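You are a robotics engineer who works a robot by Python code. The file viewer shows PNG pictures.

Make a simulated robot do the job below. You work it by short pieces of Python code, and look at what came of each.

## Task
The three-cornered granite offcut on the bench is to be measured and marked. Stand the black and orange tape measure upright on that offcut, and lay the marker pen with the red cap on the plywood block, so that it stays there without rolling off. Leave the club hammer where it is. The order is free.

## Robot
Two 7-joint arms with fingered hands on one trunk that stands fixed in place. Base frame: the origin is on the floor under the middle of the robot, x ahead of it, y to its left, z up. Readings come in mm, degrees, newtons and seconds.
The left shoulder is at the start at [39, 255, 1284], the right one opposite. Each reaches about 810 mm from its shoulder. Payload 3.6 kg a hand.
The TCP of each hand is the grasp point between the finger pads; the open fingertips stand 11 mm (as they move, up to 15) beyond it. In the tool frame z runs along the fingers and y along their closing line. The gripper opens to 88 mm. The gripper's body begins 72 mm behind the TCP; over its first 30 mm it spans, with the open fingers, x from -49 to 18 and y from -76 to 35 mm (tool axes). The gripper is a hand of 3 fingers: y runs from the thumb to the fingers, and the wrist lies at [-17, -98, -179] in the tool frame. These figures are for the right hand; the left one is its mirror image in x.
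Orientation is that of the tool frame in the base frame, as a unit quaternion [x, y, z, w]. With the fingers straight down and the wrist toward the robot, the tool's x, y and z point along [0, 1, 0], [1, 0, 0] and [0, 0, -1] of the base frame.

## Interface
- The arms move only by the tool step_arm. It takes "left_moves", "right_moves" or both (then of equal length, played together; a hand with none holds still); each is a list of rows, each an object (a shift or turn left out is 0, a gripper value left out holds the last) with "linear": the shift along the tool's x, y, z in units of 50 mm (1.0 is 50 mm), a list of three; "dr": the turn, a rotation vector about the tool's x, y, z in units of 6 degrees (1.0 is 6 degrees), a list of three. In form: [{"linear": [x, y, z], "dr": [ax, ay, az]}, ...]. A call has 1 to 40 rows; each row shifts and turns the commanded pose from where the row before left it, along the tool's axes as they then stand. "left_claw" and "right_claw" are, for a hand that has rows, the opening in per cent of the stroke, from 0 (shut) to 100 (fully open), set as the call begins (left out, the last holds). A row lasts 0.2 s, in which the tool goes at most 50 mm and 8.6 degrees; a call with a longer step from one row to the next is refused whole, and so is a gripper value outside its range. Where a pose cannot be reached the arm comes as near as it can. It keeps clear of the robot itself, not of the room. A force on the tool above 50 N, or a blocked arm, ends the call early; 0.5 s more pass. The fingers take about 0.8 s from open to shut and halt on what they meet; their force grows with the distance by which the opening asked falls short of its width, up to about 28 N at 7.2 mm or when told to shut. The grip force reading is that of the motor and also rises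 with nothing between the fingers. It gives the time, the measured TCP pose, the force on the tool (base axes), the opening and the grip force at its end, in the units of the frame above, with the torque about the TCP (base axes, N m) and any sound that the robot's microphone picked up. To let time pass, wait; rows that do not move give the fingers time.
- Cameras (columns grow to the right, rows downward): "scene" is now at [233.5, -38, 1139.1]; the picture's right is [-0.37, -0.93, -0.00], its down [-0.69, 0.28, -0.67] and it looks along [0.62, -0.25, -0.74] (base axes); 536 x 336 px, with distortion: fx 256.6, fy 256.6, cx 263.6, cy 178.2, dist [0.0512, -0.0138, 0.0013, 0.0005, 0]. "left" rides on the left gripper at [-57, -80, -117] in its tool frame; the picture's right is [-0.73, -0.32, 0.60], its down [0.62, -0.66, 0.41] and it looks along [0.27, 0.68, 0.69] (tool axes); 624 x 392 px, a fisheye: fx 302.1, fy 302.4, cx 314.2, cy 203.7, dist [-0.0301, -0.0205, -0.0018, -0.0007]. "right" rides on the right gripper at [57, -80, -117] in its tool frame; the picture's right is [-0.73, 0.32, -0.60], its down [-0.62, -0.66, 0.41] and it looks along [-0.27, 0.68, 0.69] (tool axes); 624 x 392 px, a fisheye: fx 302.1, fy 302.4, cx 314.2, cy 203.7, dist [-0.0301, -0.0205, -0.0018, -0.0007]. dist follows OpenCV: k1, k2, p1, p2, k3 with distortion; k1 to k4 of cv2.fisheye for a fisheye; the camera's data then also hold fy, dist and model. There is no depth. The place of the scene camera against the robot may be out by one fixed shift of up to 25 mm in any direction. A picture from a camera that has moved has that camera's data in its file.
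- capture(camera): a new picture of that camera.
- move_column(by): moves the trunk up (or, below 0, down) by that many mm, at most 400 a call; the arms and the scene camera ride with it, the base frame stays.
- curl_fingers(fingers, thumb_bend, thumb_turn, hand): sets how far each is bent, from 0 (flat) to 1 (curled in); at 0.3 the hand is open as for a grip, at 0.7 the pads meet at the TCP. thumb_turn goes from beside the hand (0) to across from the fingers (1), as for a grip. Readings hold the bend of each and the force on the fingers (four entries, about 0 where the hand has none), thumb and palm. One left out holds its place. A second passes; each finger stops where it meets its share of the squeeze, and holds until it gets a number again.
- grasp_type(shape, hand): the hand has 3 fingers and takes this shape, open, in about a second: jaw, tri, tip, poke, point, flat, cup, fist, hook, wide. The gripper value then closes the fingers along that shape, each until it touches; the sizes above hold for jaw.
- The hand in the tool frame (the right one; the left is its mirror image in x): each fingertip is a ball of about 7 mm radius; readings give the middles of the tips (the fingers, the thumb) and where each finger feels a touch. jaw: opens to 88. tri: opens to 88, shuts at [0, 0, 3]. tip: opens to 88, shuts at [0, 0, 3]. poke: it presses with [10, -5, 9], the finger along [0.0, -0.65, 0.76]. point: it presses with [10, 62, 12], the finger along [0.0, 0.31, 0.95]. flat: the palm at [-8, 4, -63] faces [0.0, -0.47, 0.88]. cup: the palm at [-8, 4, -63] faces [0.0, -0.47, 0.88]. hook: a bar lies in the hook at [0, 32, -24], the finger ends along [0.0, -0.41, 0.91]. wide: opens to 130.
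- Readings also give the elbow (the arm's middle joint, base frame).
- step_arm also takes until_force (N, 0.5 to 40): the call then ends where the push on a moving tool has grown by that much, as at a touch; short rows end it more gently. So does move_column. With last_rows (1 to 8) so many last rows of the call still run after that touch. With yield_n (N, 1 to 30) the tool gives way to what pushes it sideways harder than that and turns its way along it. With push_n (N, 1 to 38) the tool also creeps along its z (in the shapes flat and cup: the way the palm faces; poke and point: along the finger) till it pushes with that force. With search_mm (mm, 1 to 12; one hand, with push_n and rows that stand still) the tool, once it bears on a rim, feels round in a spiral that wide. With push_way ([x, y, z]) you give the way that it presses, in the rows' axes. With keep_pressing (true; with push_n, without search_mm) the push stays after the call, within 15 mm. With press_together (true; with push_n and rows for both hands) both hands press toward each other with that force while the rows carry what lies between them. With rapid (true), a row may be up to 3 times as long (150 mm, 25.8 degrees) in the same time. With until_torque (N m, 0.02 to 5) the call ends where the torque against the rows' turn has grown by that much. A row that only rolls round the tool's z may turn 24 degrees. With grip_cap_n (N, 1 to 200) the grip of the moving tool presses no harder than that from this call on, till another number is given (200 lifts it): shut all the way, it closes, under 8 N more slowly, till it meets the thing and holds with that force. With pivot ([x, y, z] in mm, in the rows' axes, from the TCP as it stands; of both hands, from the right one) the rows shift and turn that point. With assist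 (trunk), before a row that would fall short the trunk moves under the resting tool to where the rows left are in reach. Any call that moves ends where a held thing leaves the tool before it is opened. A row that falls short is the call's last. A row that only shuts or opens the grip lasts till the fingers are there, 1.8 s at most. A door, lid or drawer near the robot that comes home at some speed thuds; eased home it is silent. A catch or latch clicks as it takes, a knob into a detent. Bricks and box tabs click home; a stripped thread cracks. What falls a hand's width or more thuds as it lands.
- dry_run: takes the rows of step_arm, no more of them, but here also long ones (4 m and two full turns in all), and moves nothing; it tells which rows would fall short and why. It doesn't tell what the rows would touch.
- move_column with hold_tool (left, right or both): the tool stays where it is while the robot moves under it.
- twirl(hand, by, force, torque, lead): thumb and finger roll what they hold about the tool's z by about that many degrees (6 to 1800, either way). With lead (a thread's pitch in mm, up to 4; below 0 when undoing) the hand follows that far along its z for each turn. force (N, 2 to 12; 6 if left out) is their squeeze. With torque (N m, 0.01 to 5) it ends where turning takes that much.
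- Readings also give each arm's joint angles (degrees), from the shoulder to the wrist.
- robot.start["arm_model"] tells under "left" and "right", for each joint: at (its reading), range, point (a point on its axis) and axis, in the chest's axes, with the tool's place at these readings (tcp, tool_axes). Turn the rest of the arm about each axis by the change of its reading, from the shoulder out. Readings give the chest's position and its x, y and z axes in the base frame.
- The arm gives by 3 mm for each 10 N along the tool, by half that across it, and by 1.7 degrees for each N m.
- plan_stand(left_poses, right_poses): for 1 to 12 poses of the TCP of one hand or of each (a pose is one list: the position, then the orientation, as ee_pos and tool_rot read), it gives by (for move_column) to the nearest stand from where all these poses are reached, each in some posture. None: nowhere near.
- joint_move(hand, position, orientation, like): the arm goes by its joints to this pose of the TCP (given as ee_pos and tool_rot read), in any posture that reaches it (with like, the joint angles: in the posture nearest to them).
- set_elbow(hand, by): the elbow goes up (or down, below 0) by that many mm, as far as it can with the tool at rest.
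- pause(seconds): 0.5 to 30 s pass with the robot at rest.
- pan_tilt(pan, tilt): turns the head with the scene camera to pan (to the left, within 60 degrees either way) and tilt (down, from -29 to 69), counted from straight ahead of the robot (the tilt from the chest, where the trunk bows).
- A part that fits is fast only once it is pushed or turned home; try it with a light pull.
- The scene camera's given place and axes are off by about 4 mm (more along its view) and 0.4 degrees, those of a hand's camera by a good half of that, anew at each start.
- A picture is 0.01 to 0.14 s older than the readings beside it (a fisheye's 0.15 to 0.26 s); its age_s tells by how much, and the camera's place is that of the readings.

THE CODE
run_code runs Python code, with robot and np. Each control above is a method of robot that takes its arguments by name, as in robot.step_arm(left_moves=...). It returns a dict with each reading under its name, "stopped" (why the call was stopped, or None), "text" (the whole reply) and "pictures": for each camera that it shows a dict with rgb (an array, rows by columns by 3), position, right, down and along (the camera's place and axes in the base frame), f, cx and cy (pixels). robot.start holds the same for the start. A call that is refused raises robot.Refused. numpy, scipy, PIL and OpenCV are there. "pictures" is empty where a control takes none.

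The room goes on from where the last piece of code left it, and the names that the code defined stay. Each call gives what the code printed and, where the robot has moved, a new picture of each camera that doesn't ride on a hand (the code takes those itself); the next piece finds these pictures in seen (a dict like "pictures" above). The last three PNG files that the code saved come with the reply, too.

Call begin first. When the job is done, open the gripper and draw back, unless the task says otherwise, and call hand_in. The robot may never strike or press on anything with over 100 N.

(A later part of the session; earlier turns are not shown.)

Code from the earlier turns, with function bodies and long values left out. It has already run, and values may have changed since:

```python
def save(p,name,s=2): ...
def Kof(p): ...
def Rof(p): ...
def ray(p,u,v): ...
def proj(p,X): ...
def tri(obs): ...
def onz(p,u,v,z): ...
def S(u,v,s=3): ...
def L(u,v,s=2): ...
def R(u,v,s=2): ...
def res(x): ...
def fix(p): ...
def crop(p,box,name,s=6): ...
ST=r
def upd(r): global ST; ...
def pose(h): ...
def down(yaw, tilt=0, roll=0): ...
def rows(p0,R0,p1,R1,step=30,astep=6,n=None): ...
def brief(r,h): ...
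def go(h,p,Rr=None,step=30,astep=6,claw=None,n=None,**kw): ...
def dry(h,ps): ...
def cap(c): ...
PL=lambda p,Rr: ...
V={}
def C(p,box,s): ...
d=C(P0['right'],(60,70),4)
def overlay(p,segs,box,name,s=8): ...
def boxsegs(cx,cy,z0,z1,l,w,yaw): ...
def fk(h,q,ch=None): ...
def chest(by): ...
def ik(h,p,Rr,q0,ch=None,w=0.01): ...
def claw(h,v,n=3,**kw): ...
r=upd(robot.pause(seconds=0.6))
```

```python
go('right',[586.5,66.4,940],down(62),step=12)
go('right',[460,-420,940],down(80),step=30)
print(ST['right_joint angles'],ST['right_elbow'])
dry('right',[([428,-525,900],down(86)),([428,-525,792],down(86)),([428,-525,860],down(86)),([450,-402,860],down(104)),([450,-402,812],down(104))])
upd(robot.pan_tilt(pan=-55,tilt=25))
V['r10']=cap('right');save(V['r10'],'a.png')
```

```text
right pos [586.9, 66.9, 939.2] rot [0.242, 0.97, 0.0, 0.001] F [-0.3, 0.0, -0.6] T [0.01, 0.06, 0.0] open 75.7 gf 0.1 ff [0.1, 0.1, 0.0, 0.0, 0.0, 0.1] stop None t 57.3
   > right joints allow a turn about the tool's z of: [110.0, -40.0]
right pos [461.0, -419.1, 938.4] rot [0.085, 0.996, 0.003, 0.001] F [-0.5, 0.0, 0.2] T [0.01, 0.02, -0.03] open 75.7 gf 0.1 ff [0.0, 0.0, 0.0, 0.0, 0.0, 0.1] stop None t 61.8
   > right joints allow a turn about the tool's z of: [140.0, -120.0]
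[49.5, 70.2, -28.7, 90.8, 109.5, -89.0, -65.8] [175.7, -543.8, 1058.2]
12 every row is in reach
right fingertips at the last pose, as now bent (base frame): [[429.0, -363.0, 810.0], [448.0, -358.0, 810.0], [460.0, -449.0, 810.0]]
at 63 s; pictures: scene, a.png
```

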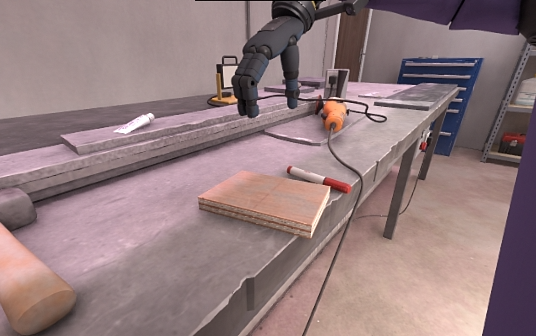

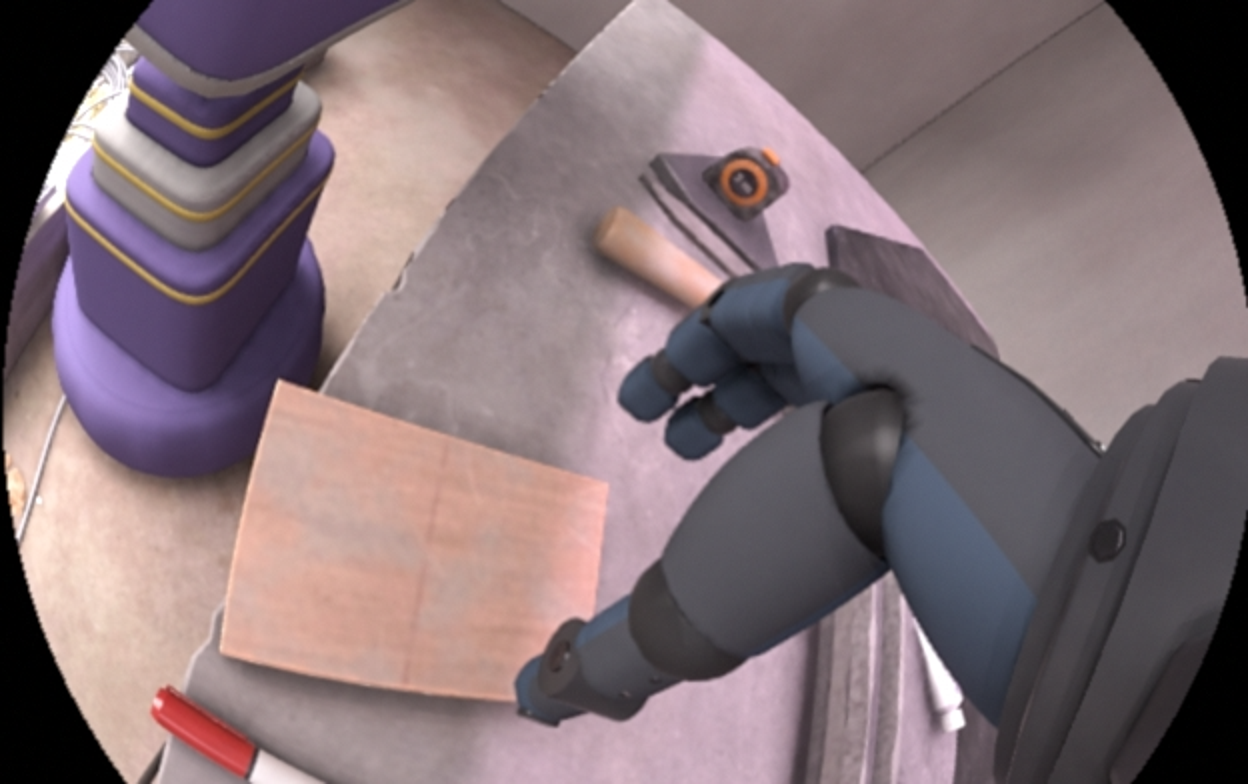

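```python
go('right',[430,-530,890],down(86),step=20,claw=60)
print(ST['right_joint angles'],ST['right_elbow'])
V['r11']=cap('right');save(V['r11'],'a.png');V['s11']=cap('scene');crop(V['s11'],(180,100,420,260),'b.png',6)
```

```text
right pos [428.4, -531.5, 889.2] rot [0.036, 0.999, -0.003, -0.001] F [0.9, -0.1, 0.9] T [0.01, 0.02, 0.04] open 53.2 gf 0.1 ff [0.0, 0.0, 0.1, 0.0, 0.1, 0.0] stop None t 65.3
   > right joints allow a turn about the tool's z of: [110.0, -90.0]
[43.3, 73.3, -27.4, 71.4, 111.0, -96.5, -93.1] [155.8, -549.7, 1064.5]
at 65 s; pictures: scene, a.png, b.png
```

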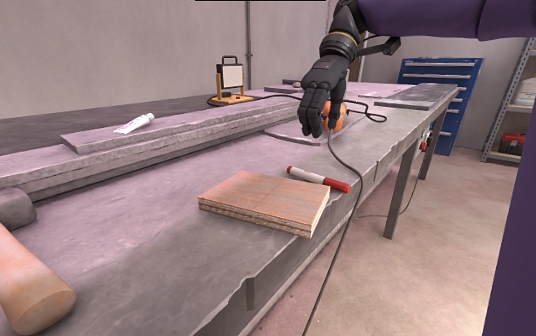

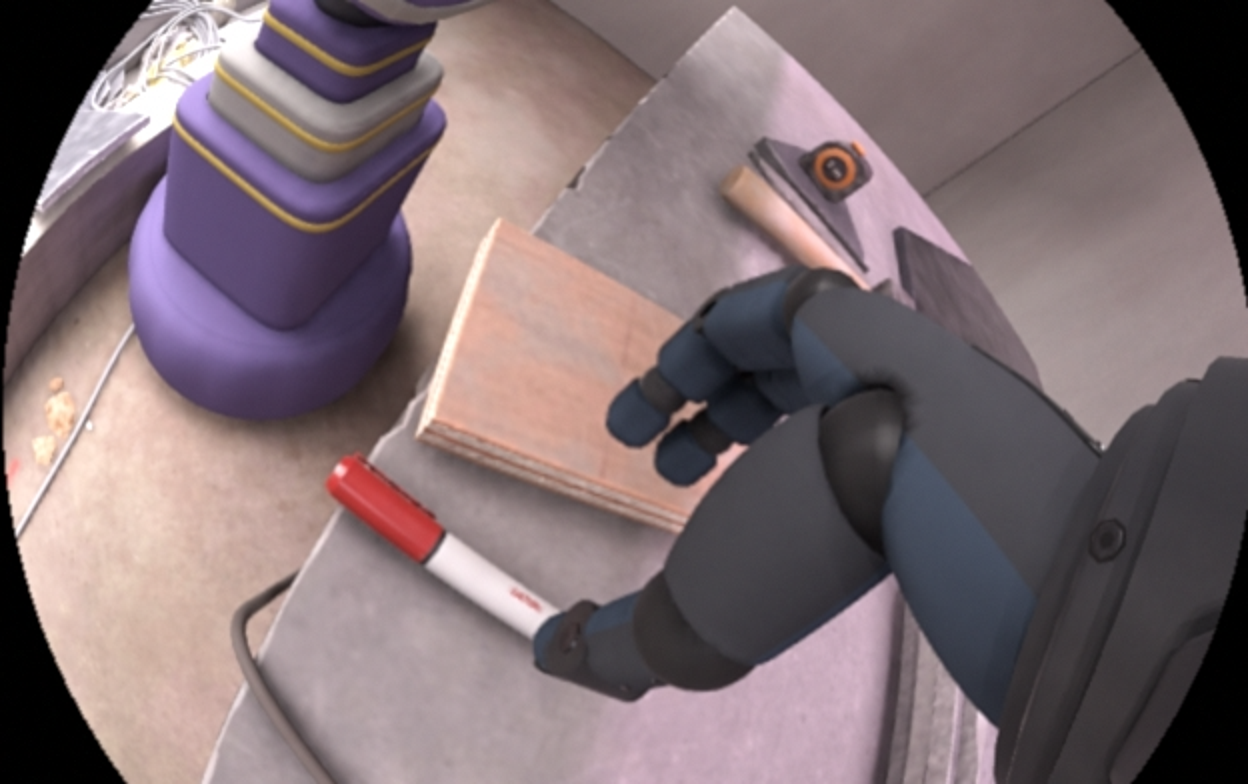

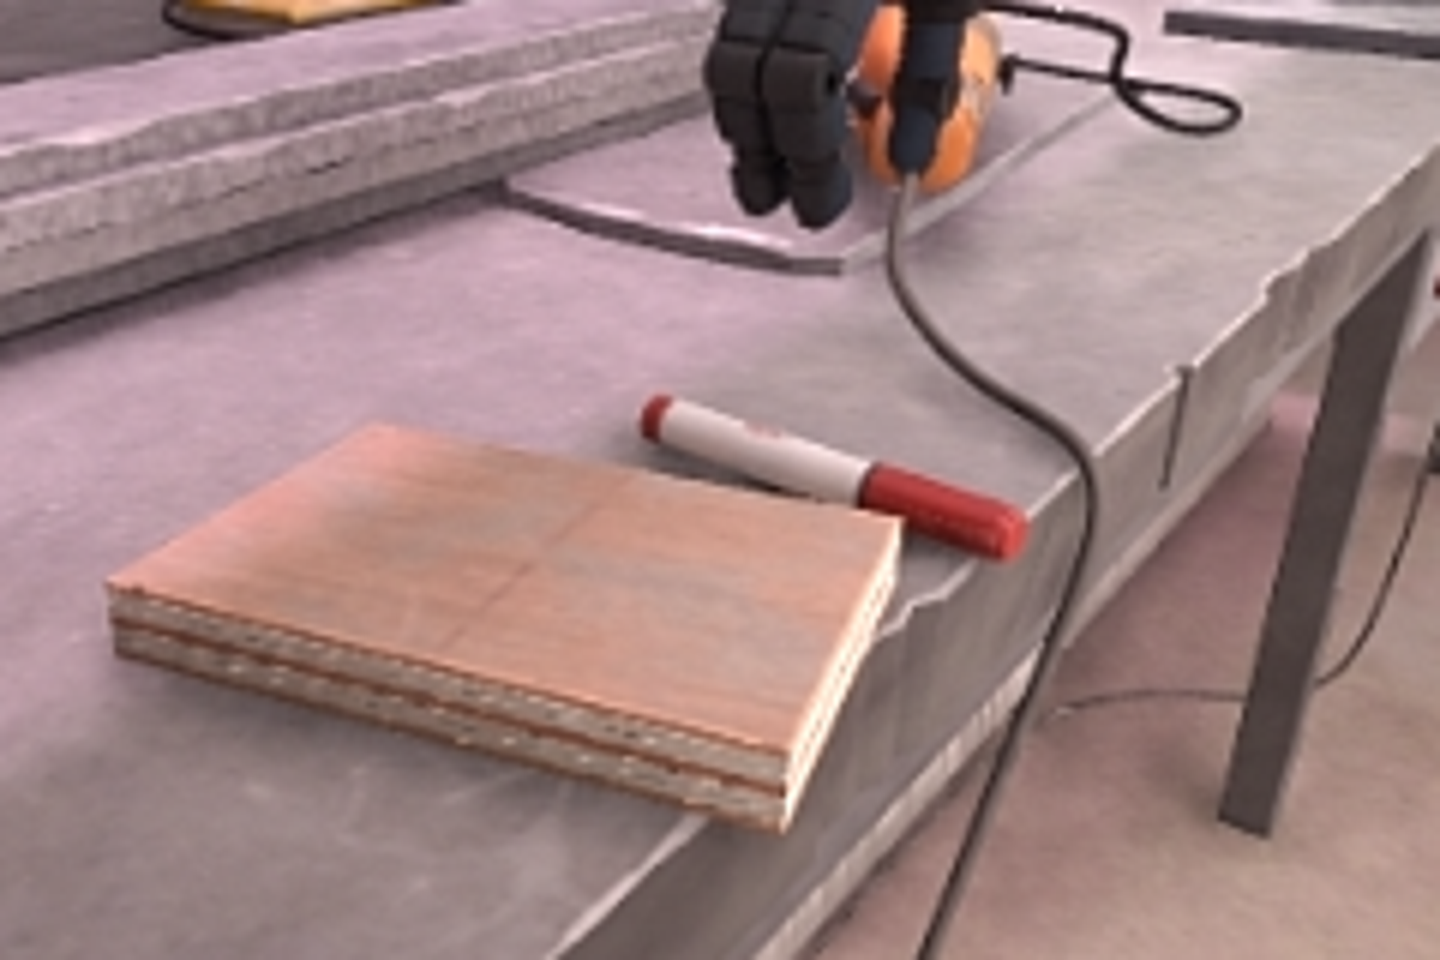

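```python
r10=C(V['r10'],(0,0),2);r11=C(V['r11'],(0,0),2);s11=C(V['s11'],(180,100),6)
J=tri([r10(253,763),r11(434,548),d(724,852)]);print('junction',J,tri([r10(253,763),r11(434,548),d(724,852),s11(868,485),e_(1198,297)] if False else [r10(253,763),r11(434,548),d(724,852),s11(868,485)]))
print('capend',tri([r10(163,703),r11(343,474),d(653,957)]),tri([r10(163,703),r11(343,474),d(653,957),s11(1012,534)]))
print('logo',tri([r11(527,599),d(783,758)]),tri([r11(527,599),d(783,758),s11(762,432)]))
print('end',tri([d(833,678),s11(652,418),S(1300,395)]))
B=[tri([r10(279,380),r11(501,219),d(246,670)]),tri([r10(222,652),r11(433,418),d(596,833)]),tri([r10(608,484),d(468,247),L(1129,342)]),tri([d(725,427),L(1182,244),s11(375,425)])]
for b_ in B: print(b_)
print('bottom nr',tri([r11(416,437),d(586,853)]))
for z in (788,793,798):
    print(z,[onz(*r11(*uv),z) for uv in [(343,474),(434,548),(545,620)]],[onz(*r11(*uv),z) for uv in [(445,532),(424,565)]])
crop(V['r11'],(150,200,320,350),'a.png',7)
```

```text
junction (array([ 409. , -522.9,  793.8]), [2.9, 1.0, 2.1]) (array([ 409.5, -522.8,  792.5]), [2.7, 0.6, 2.6, 0.8])
capend (array([ 364.5, -518.8,  793.2]), [2.7, 0.6, 2.4]) (array([ 364. , -518.9,  792.1]), [2.7, 1.0, 2.5, 1.9])
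logo (array([ 448.8, -525.1,  801.5]), [0.1, 0.1]) (array([ 449.9, -524.8,  799.3]), [0.6, 0.9, 0.5])
end (array([ 494.4, -529.8,  791.1]), [0.3, 1.9, 2.1])
(array([ 353.2, -365.4,  806.9]), [1.7, 1.2, 1.1])
(array([ 382.8, -482.4,  805.8]), [1.3, 0.9, 1.0])
(array([ 526. , -320.3,  808.1]), [0.1, 1.3, 1.2])
(array([ 543.2, -440.3,  805.6]), [0.4, 1.9, 2.1])
bottom nr (array([ 381.8, -486. ,  790.1]), [0.0, 0.0])
788 [array([ 364.9, -517.2,  788. ]), array([ 410.2, -521.7,  788. ]), array([ 465.2, -524.1,  788. ])] [array([ 411.3, -513.2,  788. ]), array([ 409.7, -530. ,  788. ])]
793 [array([ 364.9, -519.2,  793. ]), array([ 409.2, -523.6,  793. ]), array([ 462.9, -526. ,  793. ])] [array([ 410.3, -515.4,  793. ]), array([ 408.7, -531.8,  793. ])]
798 [array([ 365. , -521.2,  798. ]), array([ 408.3, -525.5,  798. ]), array([ 460.7, -527.8,  798. ])] [array([ 409.3, -517.5,  798. ]), array([ 407.8, -533.5,  798. ])]
at 65 s; pictures: a.png
```

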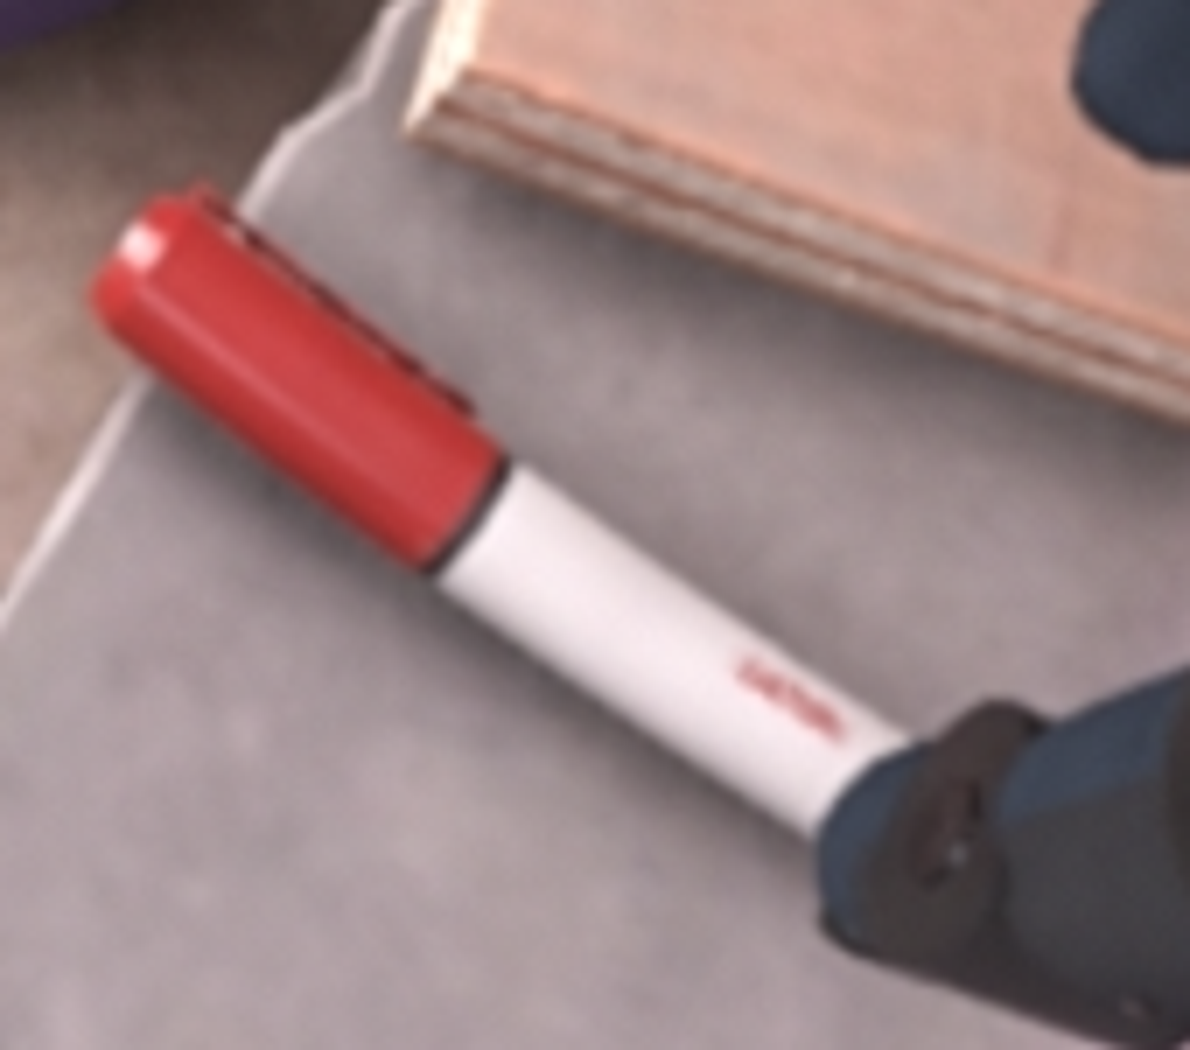

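```python
go('right',[429,-524.5,820],down(85.5),step=10,claw=45,until_force=5)
go('right',[429,-524.5,802],down(85.5),step=4,until_force=3)
print(ST['right_joint angles'],ST['right_elbow'],ST['right_fingertips'])
V['r12']=cap('right');crop(V['r12'],(150,130,400,392),'a.png',4);V['s12']=cap('scene');crop(V['s12'],(250,120,380,220),'b.png',10)
```

```text
right pos [428.5, -524.8, 821.8] rot [0.039, 0.999, 0.0, -0.001] F [0.0, 0.4, -0.5] T [0.0, 0.0, 0.0] open 39.6 gf 0.2 ff [0.0, 0.1, 0.1, 0.0, 0.0, 0.0] stop None t 68.6
   > right joints allow a turn about the tool's z of: [110.0, -90.0]
right pos [429.3, -523.7, 802.8] rot [0.039, 0.999, 0.0, -0.001] F [0.9, 0.6, 0.2] T [-0.03, 0.0, -0.01] open 39.6 gf 0.1 ff [0.1, 0.1, 0.0, 0.0, 0.0, 0.0] stop None t 69.9
   > right joints allow a turn about the tool's z of: [70.0, -90.0]
[38.0, 68.4, -31.7, 66.4, 109.7, -87.8, -100.3] [161.9, -538.6, 1031.8] [[10.2, 28.8, 2.5], [-9.3, 28.2, 2.7], [0.3, -27.6, 1.9]]
at 70 s; pictures: scene, a.png, b.png
```

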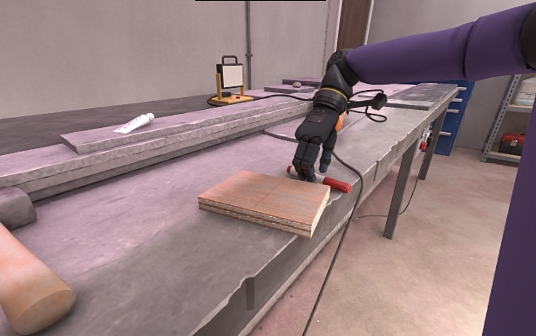

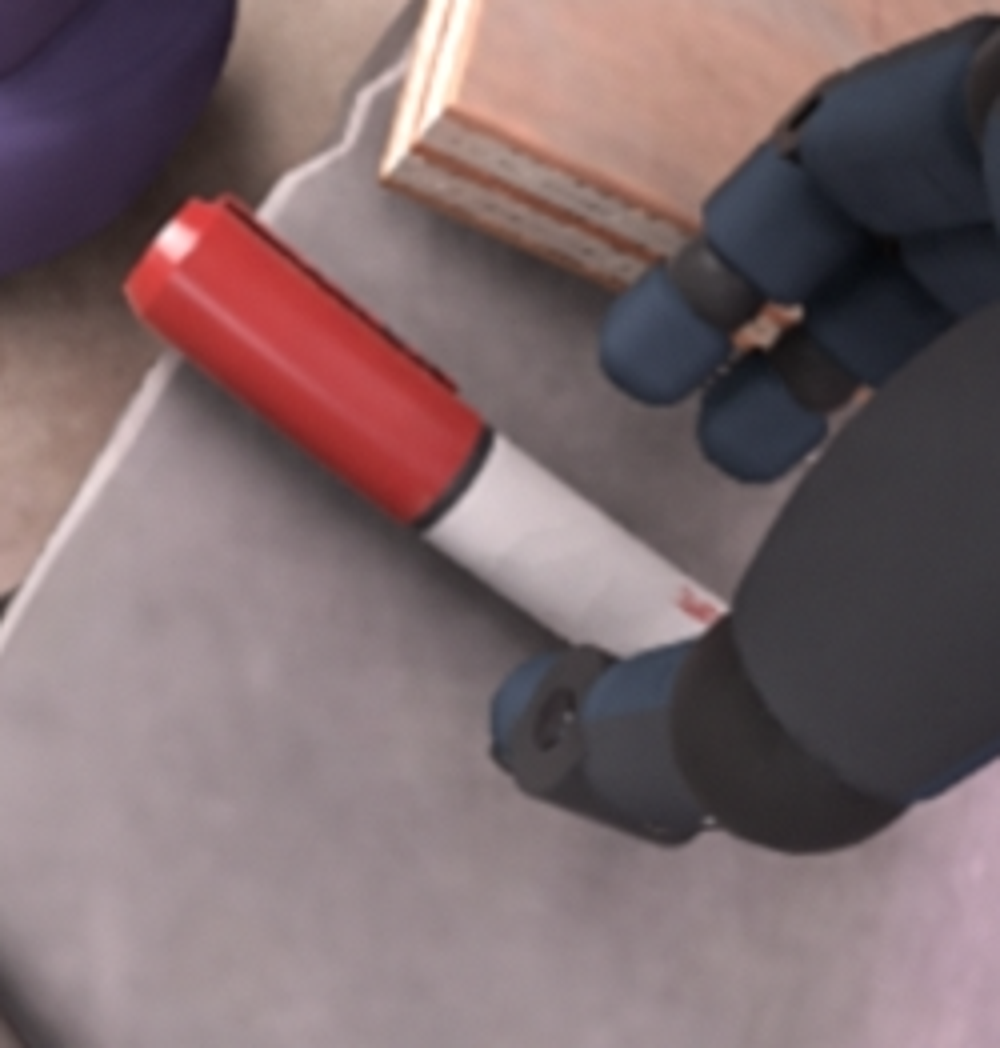

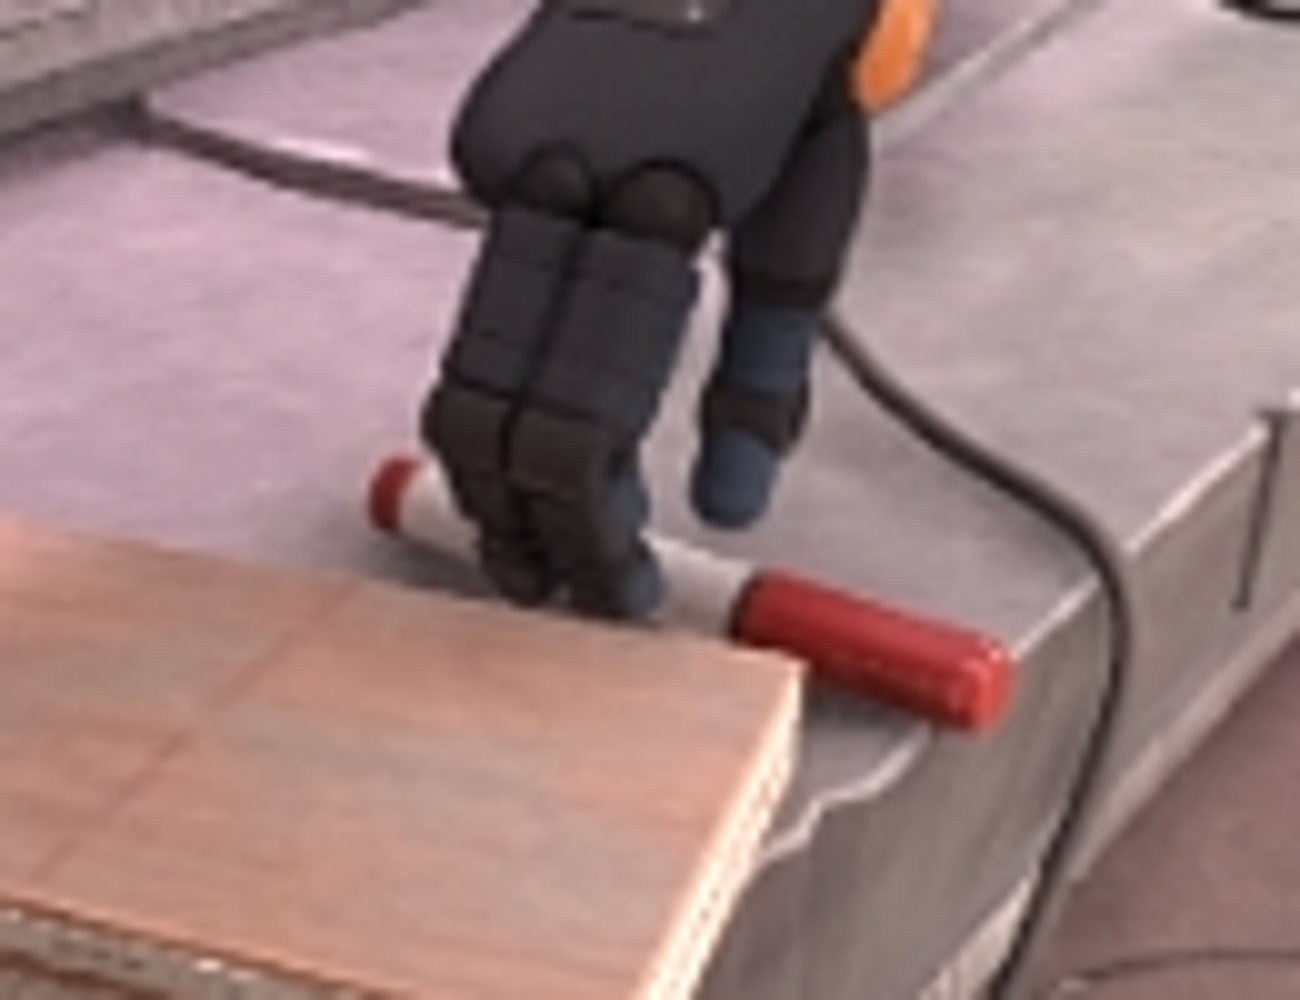

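```python
r12=C(V['r12'],(150,130),4)
J,e=tri([r11(434,548),r12(456,482),r10(253,763),d(724,852)]);p,Rr=pose('right');print(J,e,Rr.inv().apply(J-p))
go('right',[429,-524,787],down(85.5),step=1,until_force=2.5)
r=upd(robot.pause(seconds=0.5));print(r['right_mean force'],r['right_ee_pos'],r['right_finger forces'],r['right_fingertips'],r.get('right_touch'))
```

```text
[ 409.3 -523.2  791.9] [0.1, 1.0, 3.0, 2.4] [19.95628195 -1.05985485 10.93999628]
right pos [429.7, -524.2, 791.1] rot [0.039, 0.999, -0.001, -0.001] F [1.0, 0.2, 2.2] T [-0.08, -0.01, 0.02] open 40.2 gf 0.0 ff [0.0, 0.1, 0.0, 0.0, 1.3, 0.0] stop stopped in row 13 (right hand): the force on the tool changed by as much as was asked; the commanded pose now lies on the row's line, as far along as the tool got t 73.1
   > right joints allow a turn about the tool's z of: [60.0, -90.0]
   > stopped in row 13 (right hand): the force on the tool changed by as much as was asked; the commanded pose now lies on the row's line, as far along as the tool got
[0.85, -0.2, 1.75] [429.6, -524.3, 791.1] [0.0, 0.0, 0.1, 0.0, 1.4, 0.0] [[10.2, 28.8, 2.5], [-9.3, 28.2, 2.7], [0.3, -27.6, 1.9]] [None, None, [4.2, -31.8, 11.6]]
at 74 s; pictures: scene
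```

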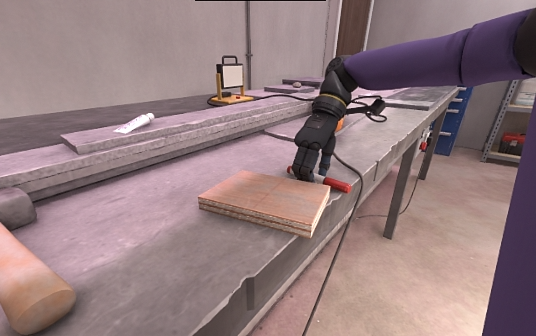

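```python
go('right',[429.6,-524.3,792.6],down(85.5),step=1)
claw('right',30,3)
r=claw('right',0,6,grip_cap_n=7);print(r.get('right_touch'),r['right_mean force'])
V['r13']=cap('right');crop(V['r13'],(150,130,400,392),'a.png',4);V['s13']=cap('scene');crop(V['s13'],(250,120,380,220),'b.png',10)
```

```text
right pos [429.8, -523.2, 793.1] rot [0.038, 0.999, 0.001, 0.002] F [0.3, -0.6, -0.7] T [0.02, 0.01, 0.0] open 40.9 gf 0.0 ff [0.1, 0.1, 0.1, 0.0, 0.0, 0.1] stop None t 74.4
   > right joints allow a turn about the tool's z of: [60.0, -90.0]
right pos [430.0, -523.1, 793.3] rot [0.038, 0.999, 0.002, 0.002] F [0.4, -0.2, -0.3] T [0.01, 0.01, 0.0] open 24.0 gf 0.0 ff [0.0, 0.0, 0.1, 0.0, 0.0, 0.1] stop None t 75.8
   > right joints allow a turn about the tool's z of: [60.0, -90.0]
[[9.4, 20.2, 4.4], [-10.1, 21.2, 4.6], [0.0, -20.2, 4.0]]
right pos [430.0, -523.1, 793.1] rot [0.038, 0.999, 0.002, 0.002] F [-0.7, 0.1, -0.2] T [0.01, 0.0, 0.0] open 11.9 gf 6.9 ff [3.7, 3.5, 0.0, 0.1, 7.3, 0.0] stop None t 77.9
   > right joints allow a turn about the tool's z of: [60.0, -90.0]
[[10.1, 14.0, 3.6], [-10.1, 14.3, 3.7], [0.4, -14.4, 3.0]]
[[10.4, 9.3, 3.9], [-9.9, 9.0, 3.9], [0.3, -8.8, 2.7]] [-0.07, 0.0, 0.09]
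at 78 s; pictures: scene, a.png, b.png
```

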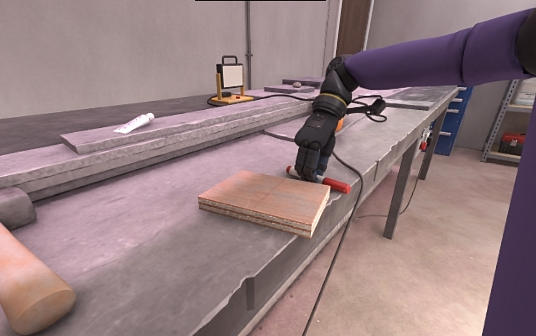

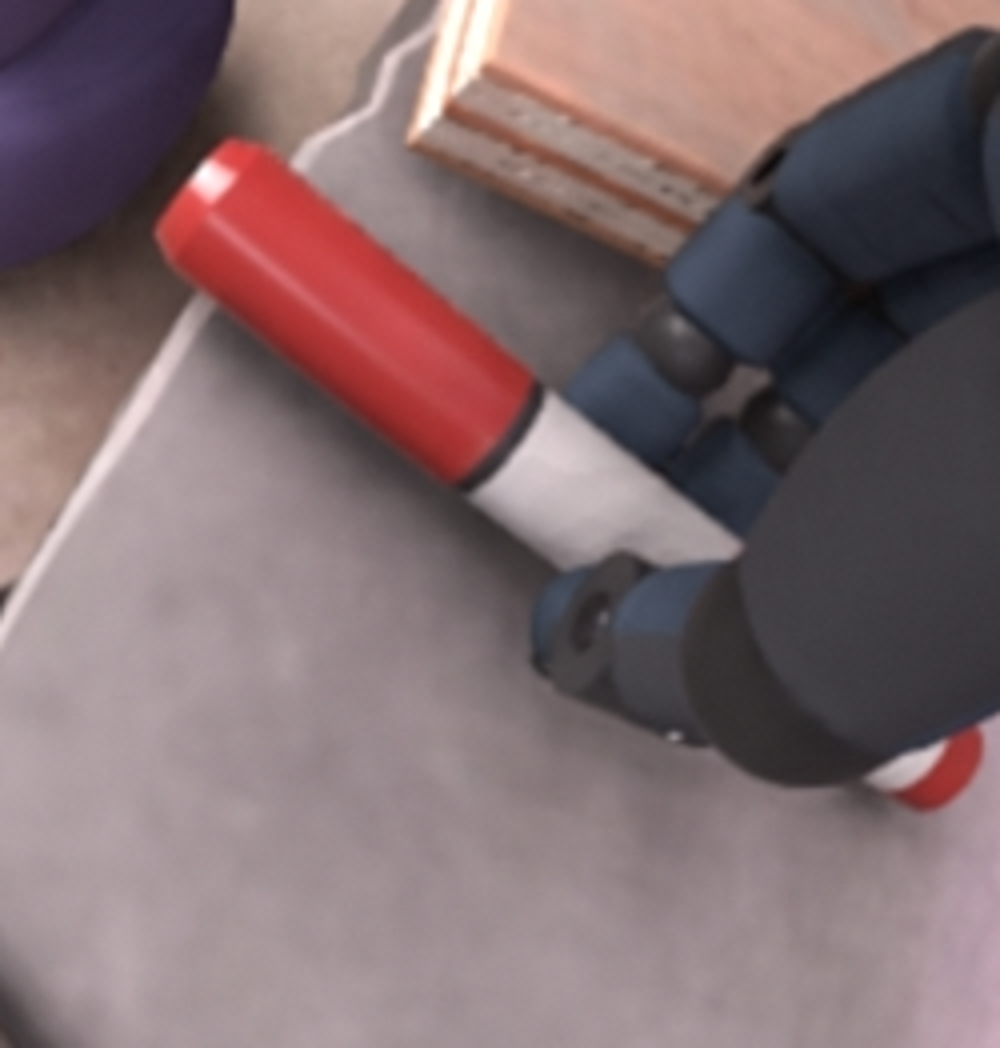

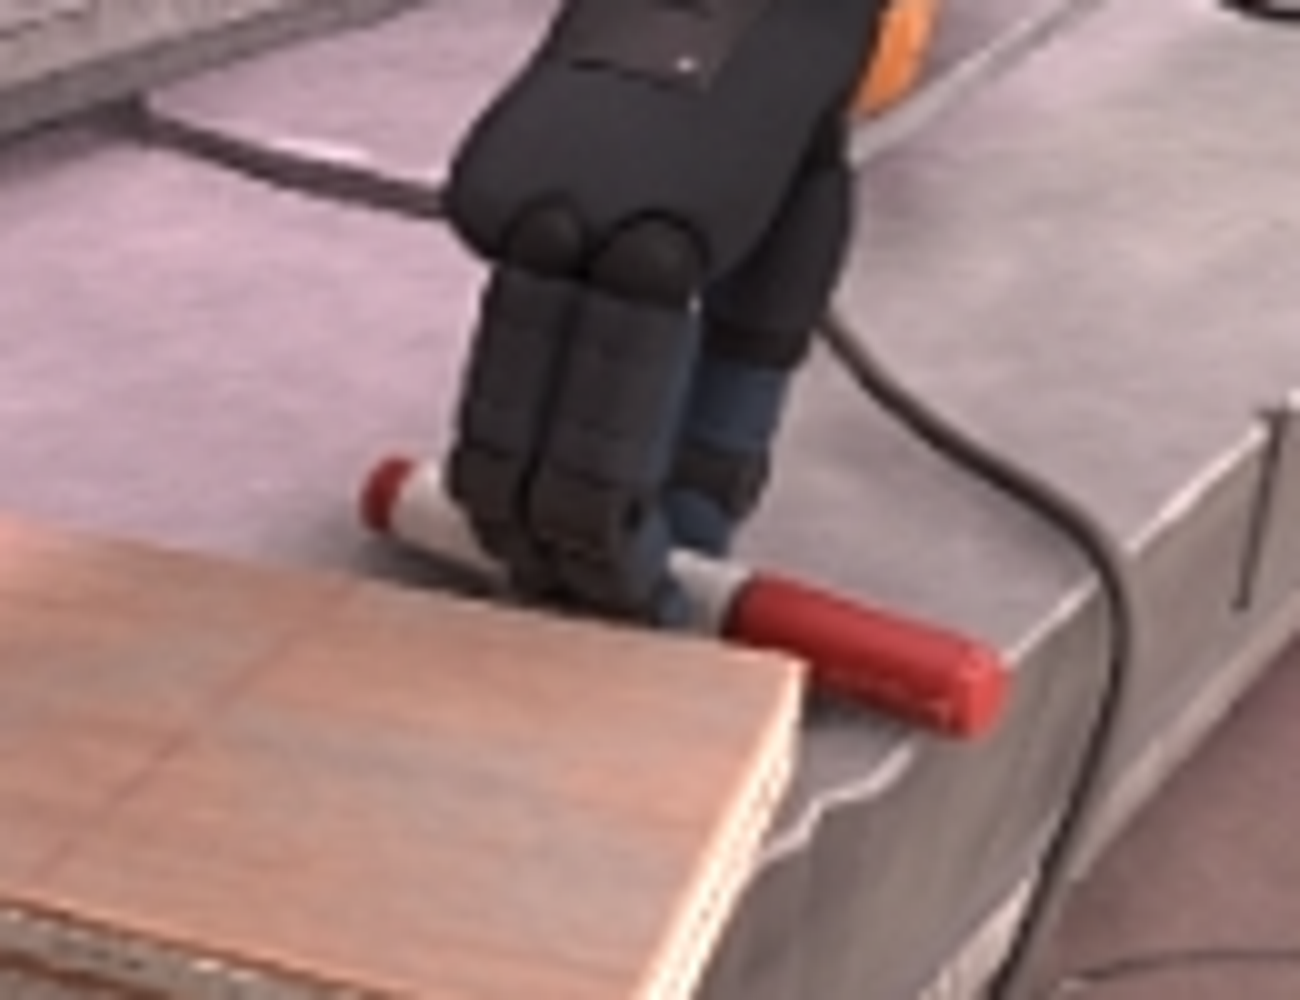

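```python
go('right',[430,-523.1,850],down(85.5),step=7)
V['r14']=cap('right');crop(V['r14'],(150,130,400,392),'a.png',3)
go('right',[452,-402,850],down(104),step=12,astep=3)
go('right',[452,-402,828],down(104),step=4,until_force=3)
print(ST['right_joint angles'],ST.get('right_touch'))
V['r15']=cap('right');save(V['r15'],'b.png');V['s15']=cap('scene');crop(V['s15'],(190,130,350,250),'c.png',8)
```

```text
right pos [429.9, -523.2, 848.8] rot [0.043, 0.999, 0.002, 0.001] F [0.7, 0.3, -0.7] T [0.05, -0.02, 0.0] open 11.9 gf 6.5 ff [3.7, 3.5, 0.1, 0.1, 7.3, 0.0] stop None t 80.0
   > right joints allow a turn about the tool's z of: [110.0, -90.0]
right pos [452.5, -403.4, 850.4] rot [-0.123, 0.992, -0.002, 0.0] F [-0.9, 1.3, 0.1] T [0.01, -0.02, 0.01] open 11.9 gf 7.0 ff [3.7, 3.6, 0.0, 0.0, 7.3, 0.0] stop None t 82.8
   > right joints allow a turn about the tool's z of: [230.0, -100.0]
right pos [449.8, -401.2, 829.1] rot [-0.123, 0.992, -0.002, 0.0] F [0.4, 0.2, 0.3] T [0.04, -0.02, -0.02] open 11.9 gf 7.0 ff [3.7, 3.6, 0.0, 0.0, 7.3, 0.0] stop None t 84.3
   > right joints allow a turn about the tool's z of: [230.0, -100.0]
[45.0, 59.8, -34.2, 83.0, 102.3, -94.5, -91.6] [[9.8, 9.6, 4.3], [-10.2, 9.1, 4.7], [-0.3, -8.3, 2.7]]
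at 84 s; pictures: scene, a.png, b.png, c.png
```

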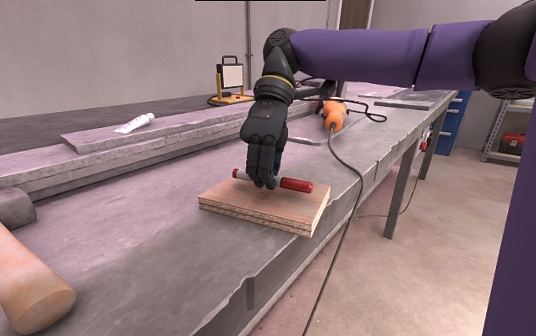

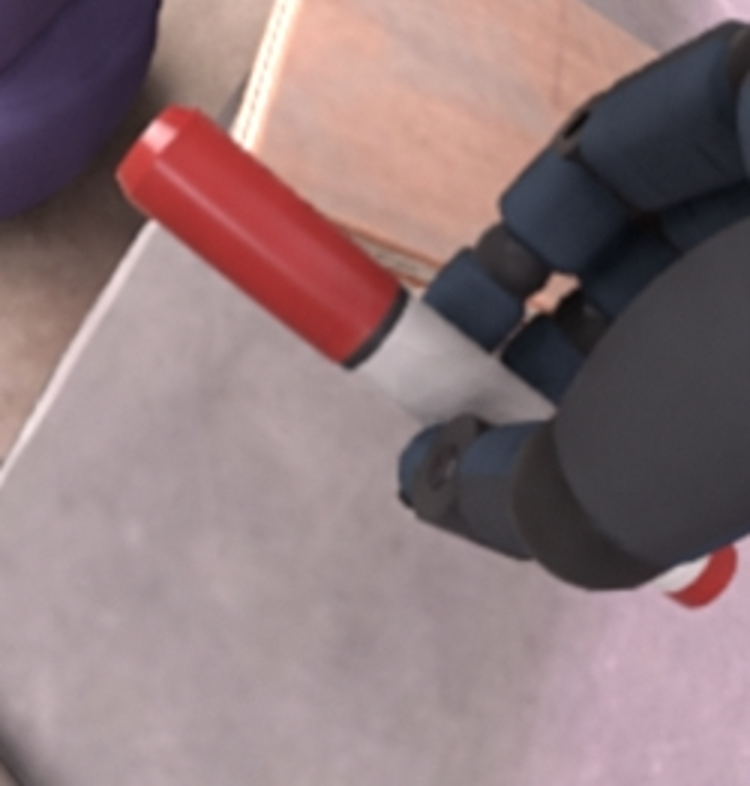

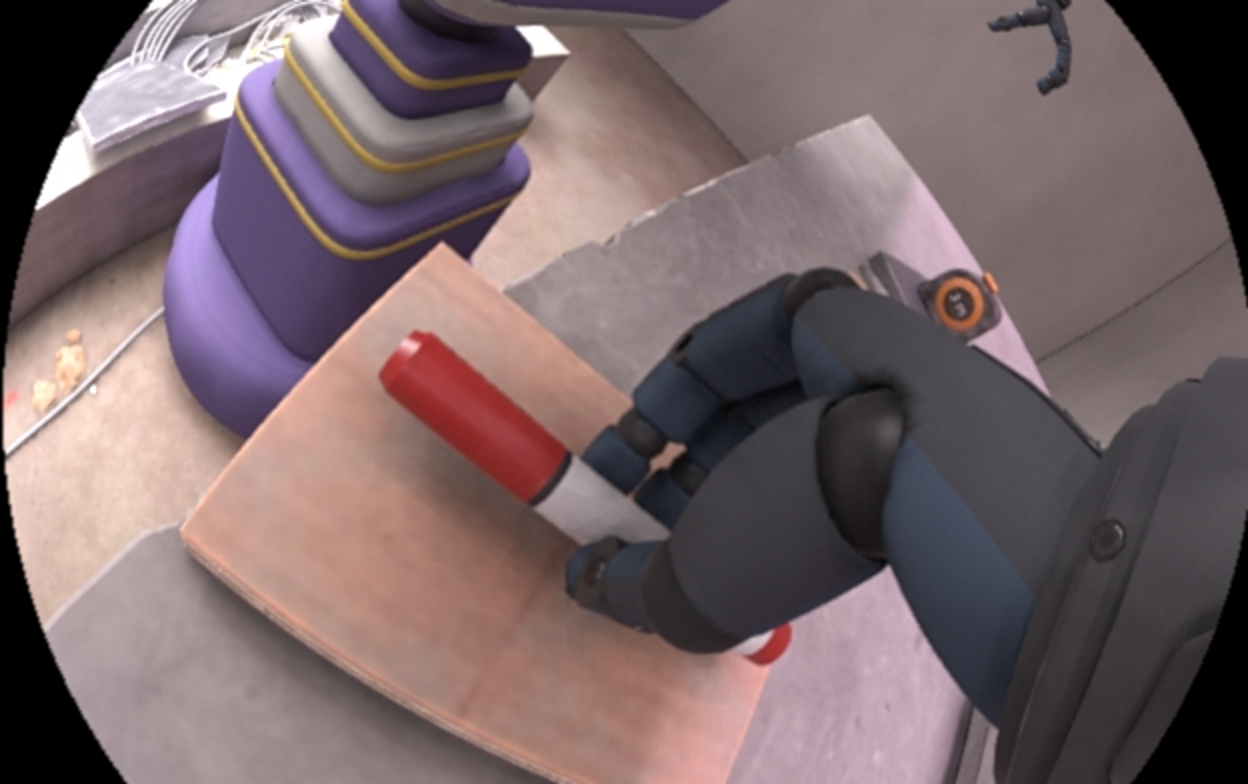

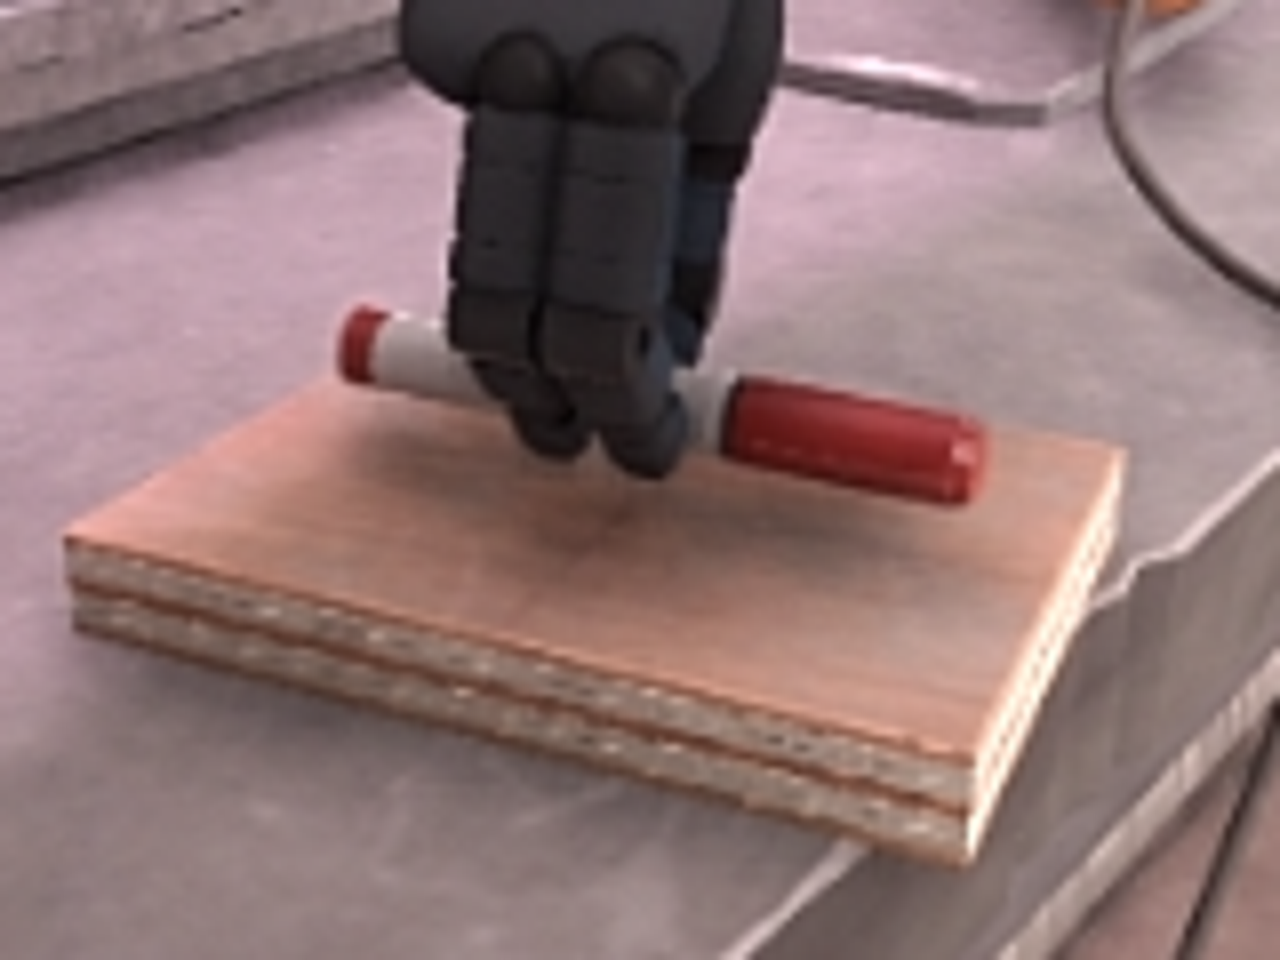

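```python
go('right',[451,-402,806],down(104),step=0.8,until_force=2)
r=upd(robot.pause(seconds=0.6));print(r['right_mean force'],r['right_ee_pos'],r['right_finger forces'],r['right_fingertips'],r.get('right_touch'))
V['r16']=cap('right');crop(V['r16'],(150,130,400,392),'a.png',4);V['s16']=cap('scene');crop(V['s16'],(190,130,350,250),'c.png',8)
```

```text
right pos [451.7, -400.1, 817.8] rot [-0.123, 0.992, -0.002, 0.0] F [0.7, -0.7, 1.2] T [0.0, 0.01, 0.01] open 11.5 gf 7.4 ff [3.6, 4.0, 0.0, 0.1, 7.9, 0.0] stop stopped in row 17 (right hand): the force on the tool changed by as much as was asked; the commanded pose now lies on the row's line, as far along as the tool got t 88.3
   > right joints allow a turn about the tool's z of: [230.0, -100.0]
   > stopped in row 17 (right hand): the force on the tool changed by as much as was asked; the commanded pose now lies on the row's line, as far along as the tool got
[0.68, 0.26, 1.08] [451.6, -400.1, 817.8] [3.4, 3.9, 0.0, 0.1, 7.8, 0.0] [[10.2, 13.5, 3.4], [-10.3, 13.0, 3.0], [0.0, -14.6, 2.7]] [[10.3, 7.3, 4.5], [-9.7, 7.8, 4.0], [-0.9, -9.5, 2.8]]
at 89 s; pictures: scene, a.png, c.png
```

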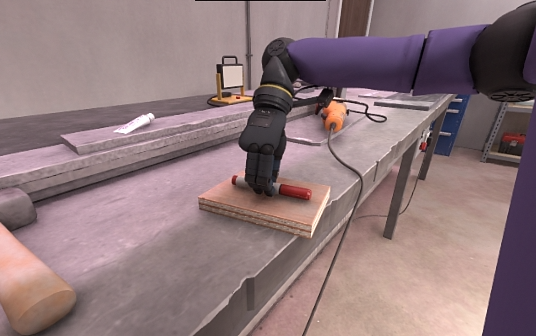

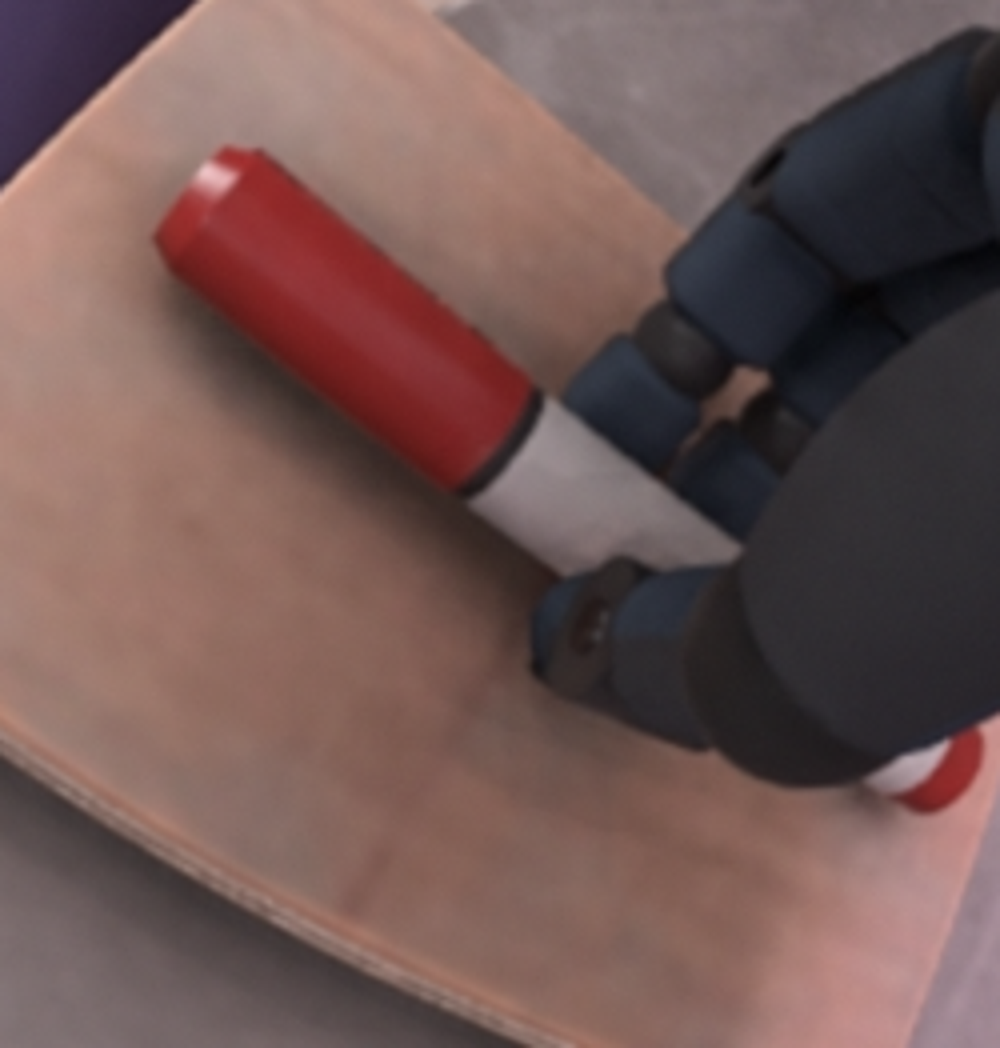

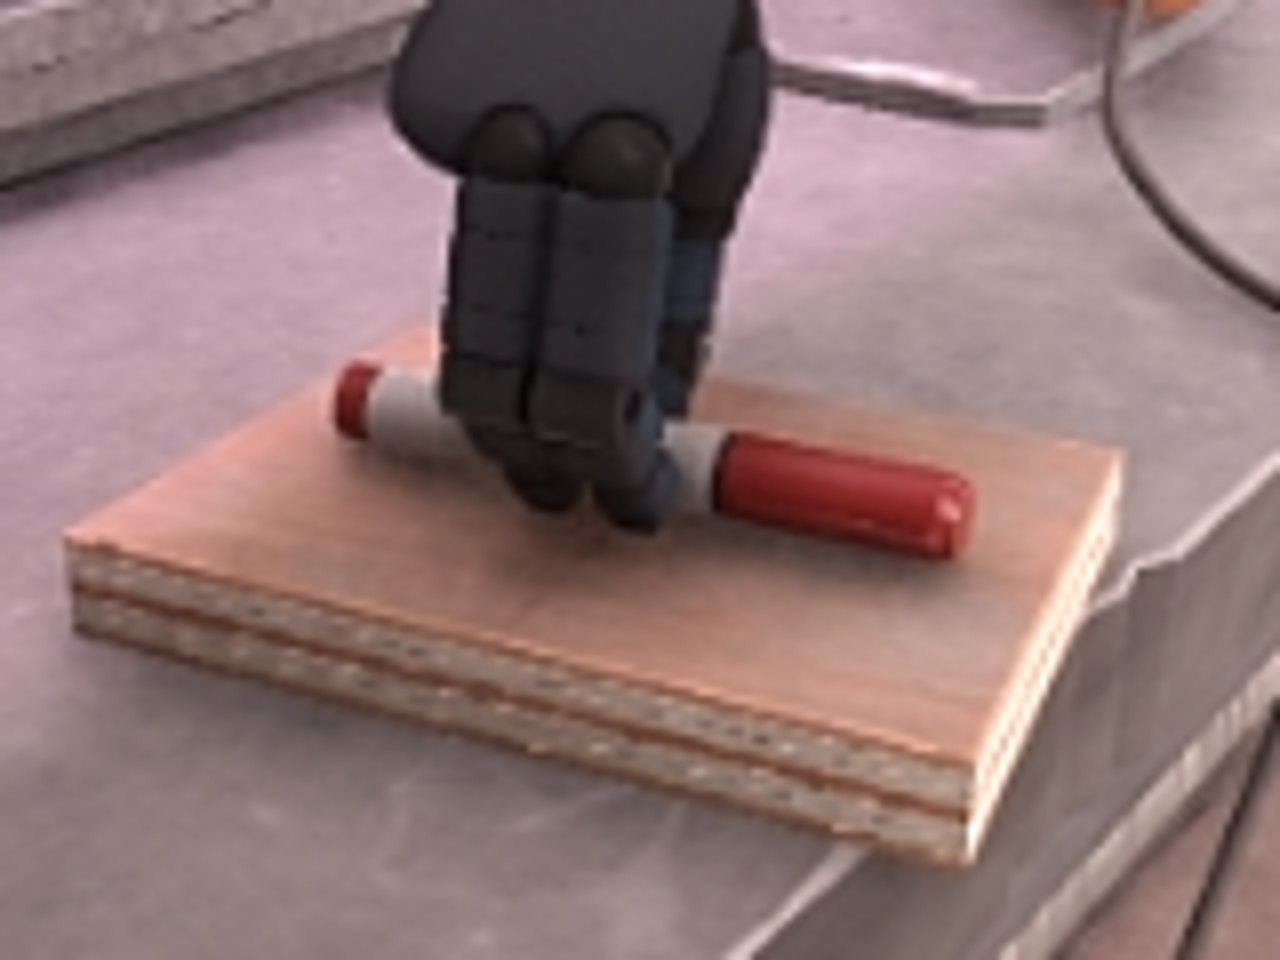

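```python
claw('right',19,4);claw('right',26,4)
V['r17']=cap('right');crop(V['r17'],(150,130,400,392),'a.png',3)
claw('right',40,4)
V['r18']=cap('right');crop(V['r18'],(150,130,400,392),'b.png',3)
upd(robot.pause(seconds=3))
V['r19']=cap('right');crop(V['r19'],(150,130,400,392),'c.png',3)
```

```text
right pos [451.5, -400.1, 817.7] rot [-0.123, 0.992, -0.003, 0.0] F [-0.2, 0.1, 0.1] T [-0.02, 0.0, 0.01] open 16.6 gf 0.0 ff [0.0, 0.0, 0.0, 0.0, 0.6, 0.0] stop None t 90.3
   > right joints allow a turn about the tool's z of: [230.0, -100.0]
[[10.6, 15.7, 3.3], [-10.3, 16.2, 3.0], [-0.3, -16.9, 3.2]]
right pos [451.5, -400.2, 817.6] rot [-0.123, 0.992, -0.003, 0.0] F [-0.1, -0.5, 0.4] T [0.01, 0.02, 0.02] open 23.0 gf 0.1 ff [0.0, 0.0, 0.1, 0.0, 0.5, 0.0] stop None t 91.5
   > right joints allow a turn about the tool's z of: [230.0, -100.0]
[[9.8, 18.8, 3.7], [-9.4, 19.4, 2.6], [-0.4, -19.6, 3.2]]
right pos [451.5, -400.1, 817.5] rot [-0.123, 0.992, -0.002, 0.0] F [0.3, 0.4, 0.4] T [0.0, -0.02, 0.05] open 34.3 gf 0.0 ff [0.0, 0.0, 0.0, 0.0, 0.0, 0.0] stop None t 92.9
   > right joints allow a turn about the tool's z of: [230.0, -100.0]
[[10.1, 24.8, 2.9], [-9.7, 24.7, 2.9], [-0.1, -26.2, 3.2]]
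at 96 s; pictures: scene, a.png, b.png, c.png
```

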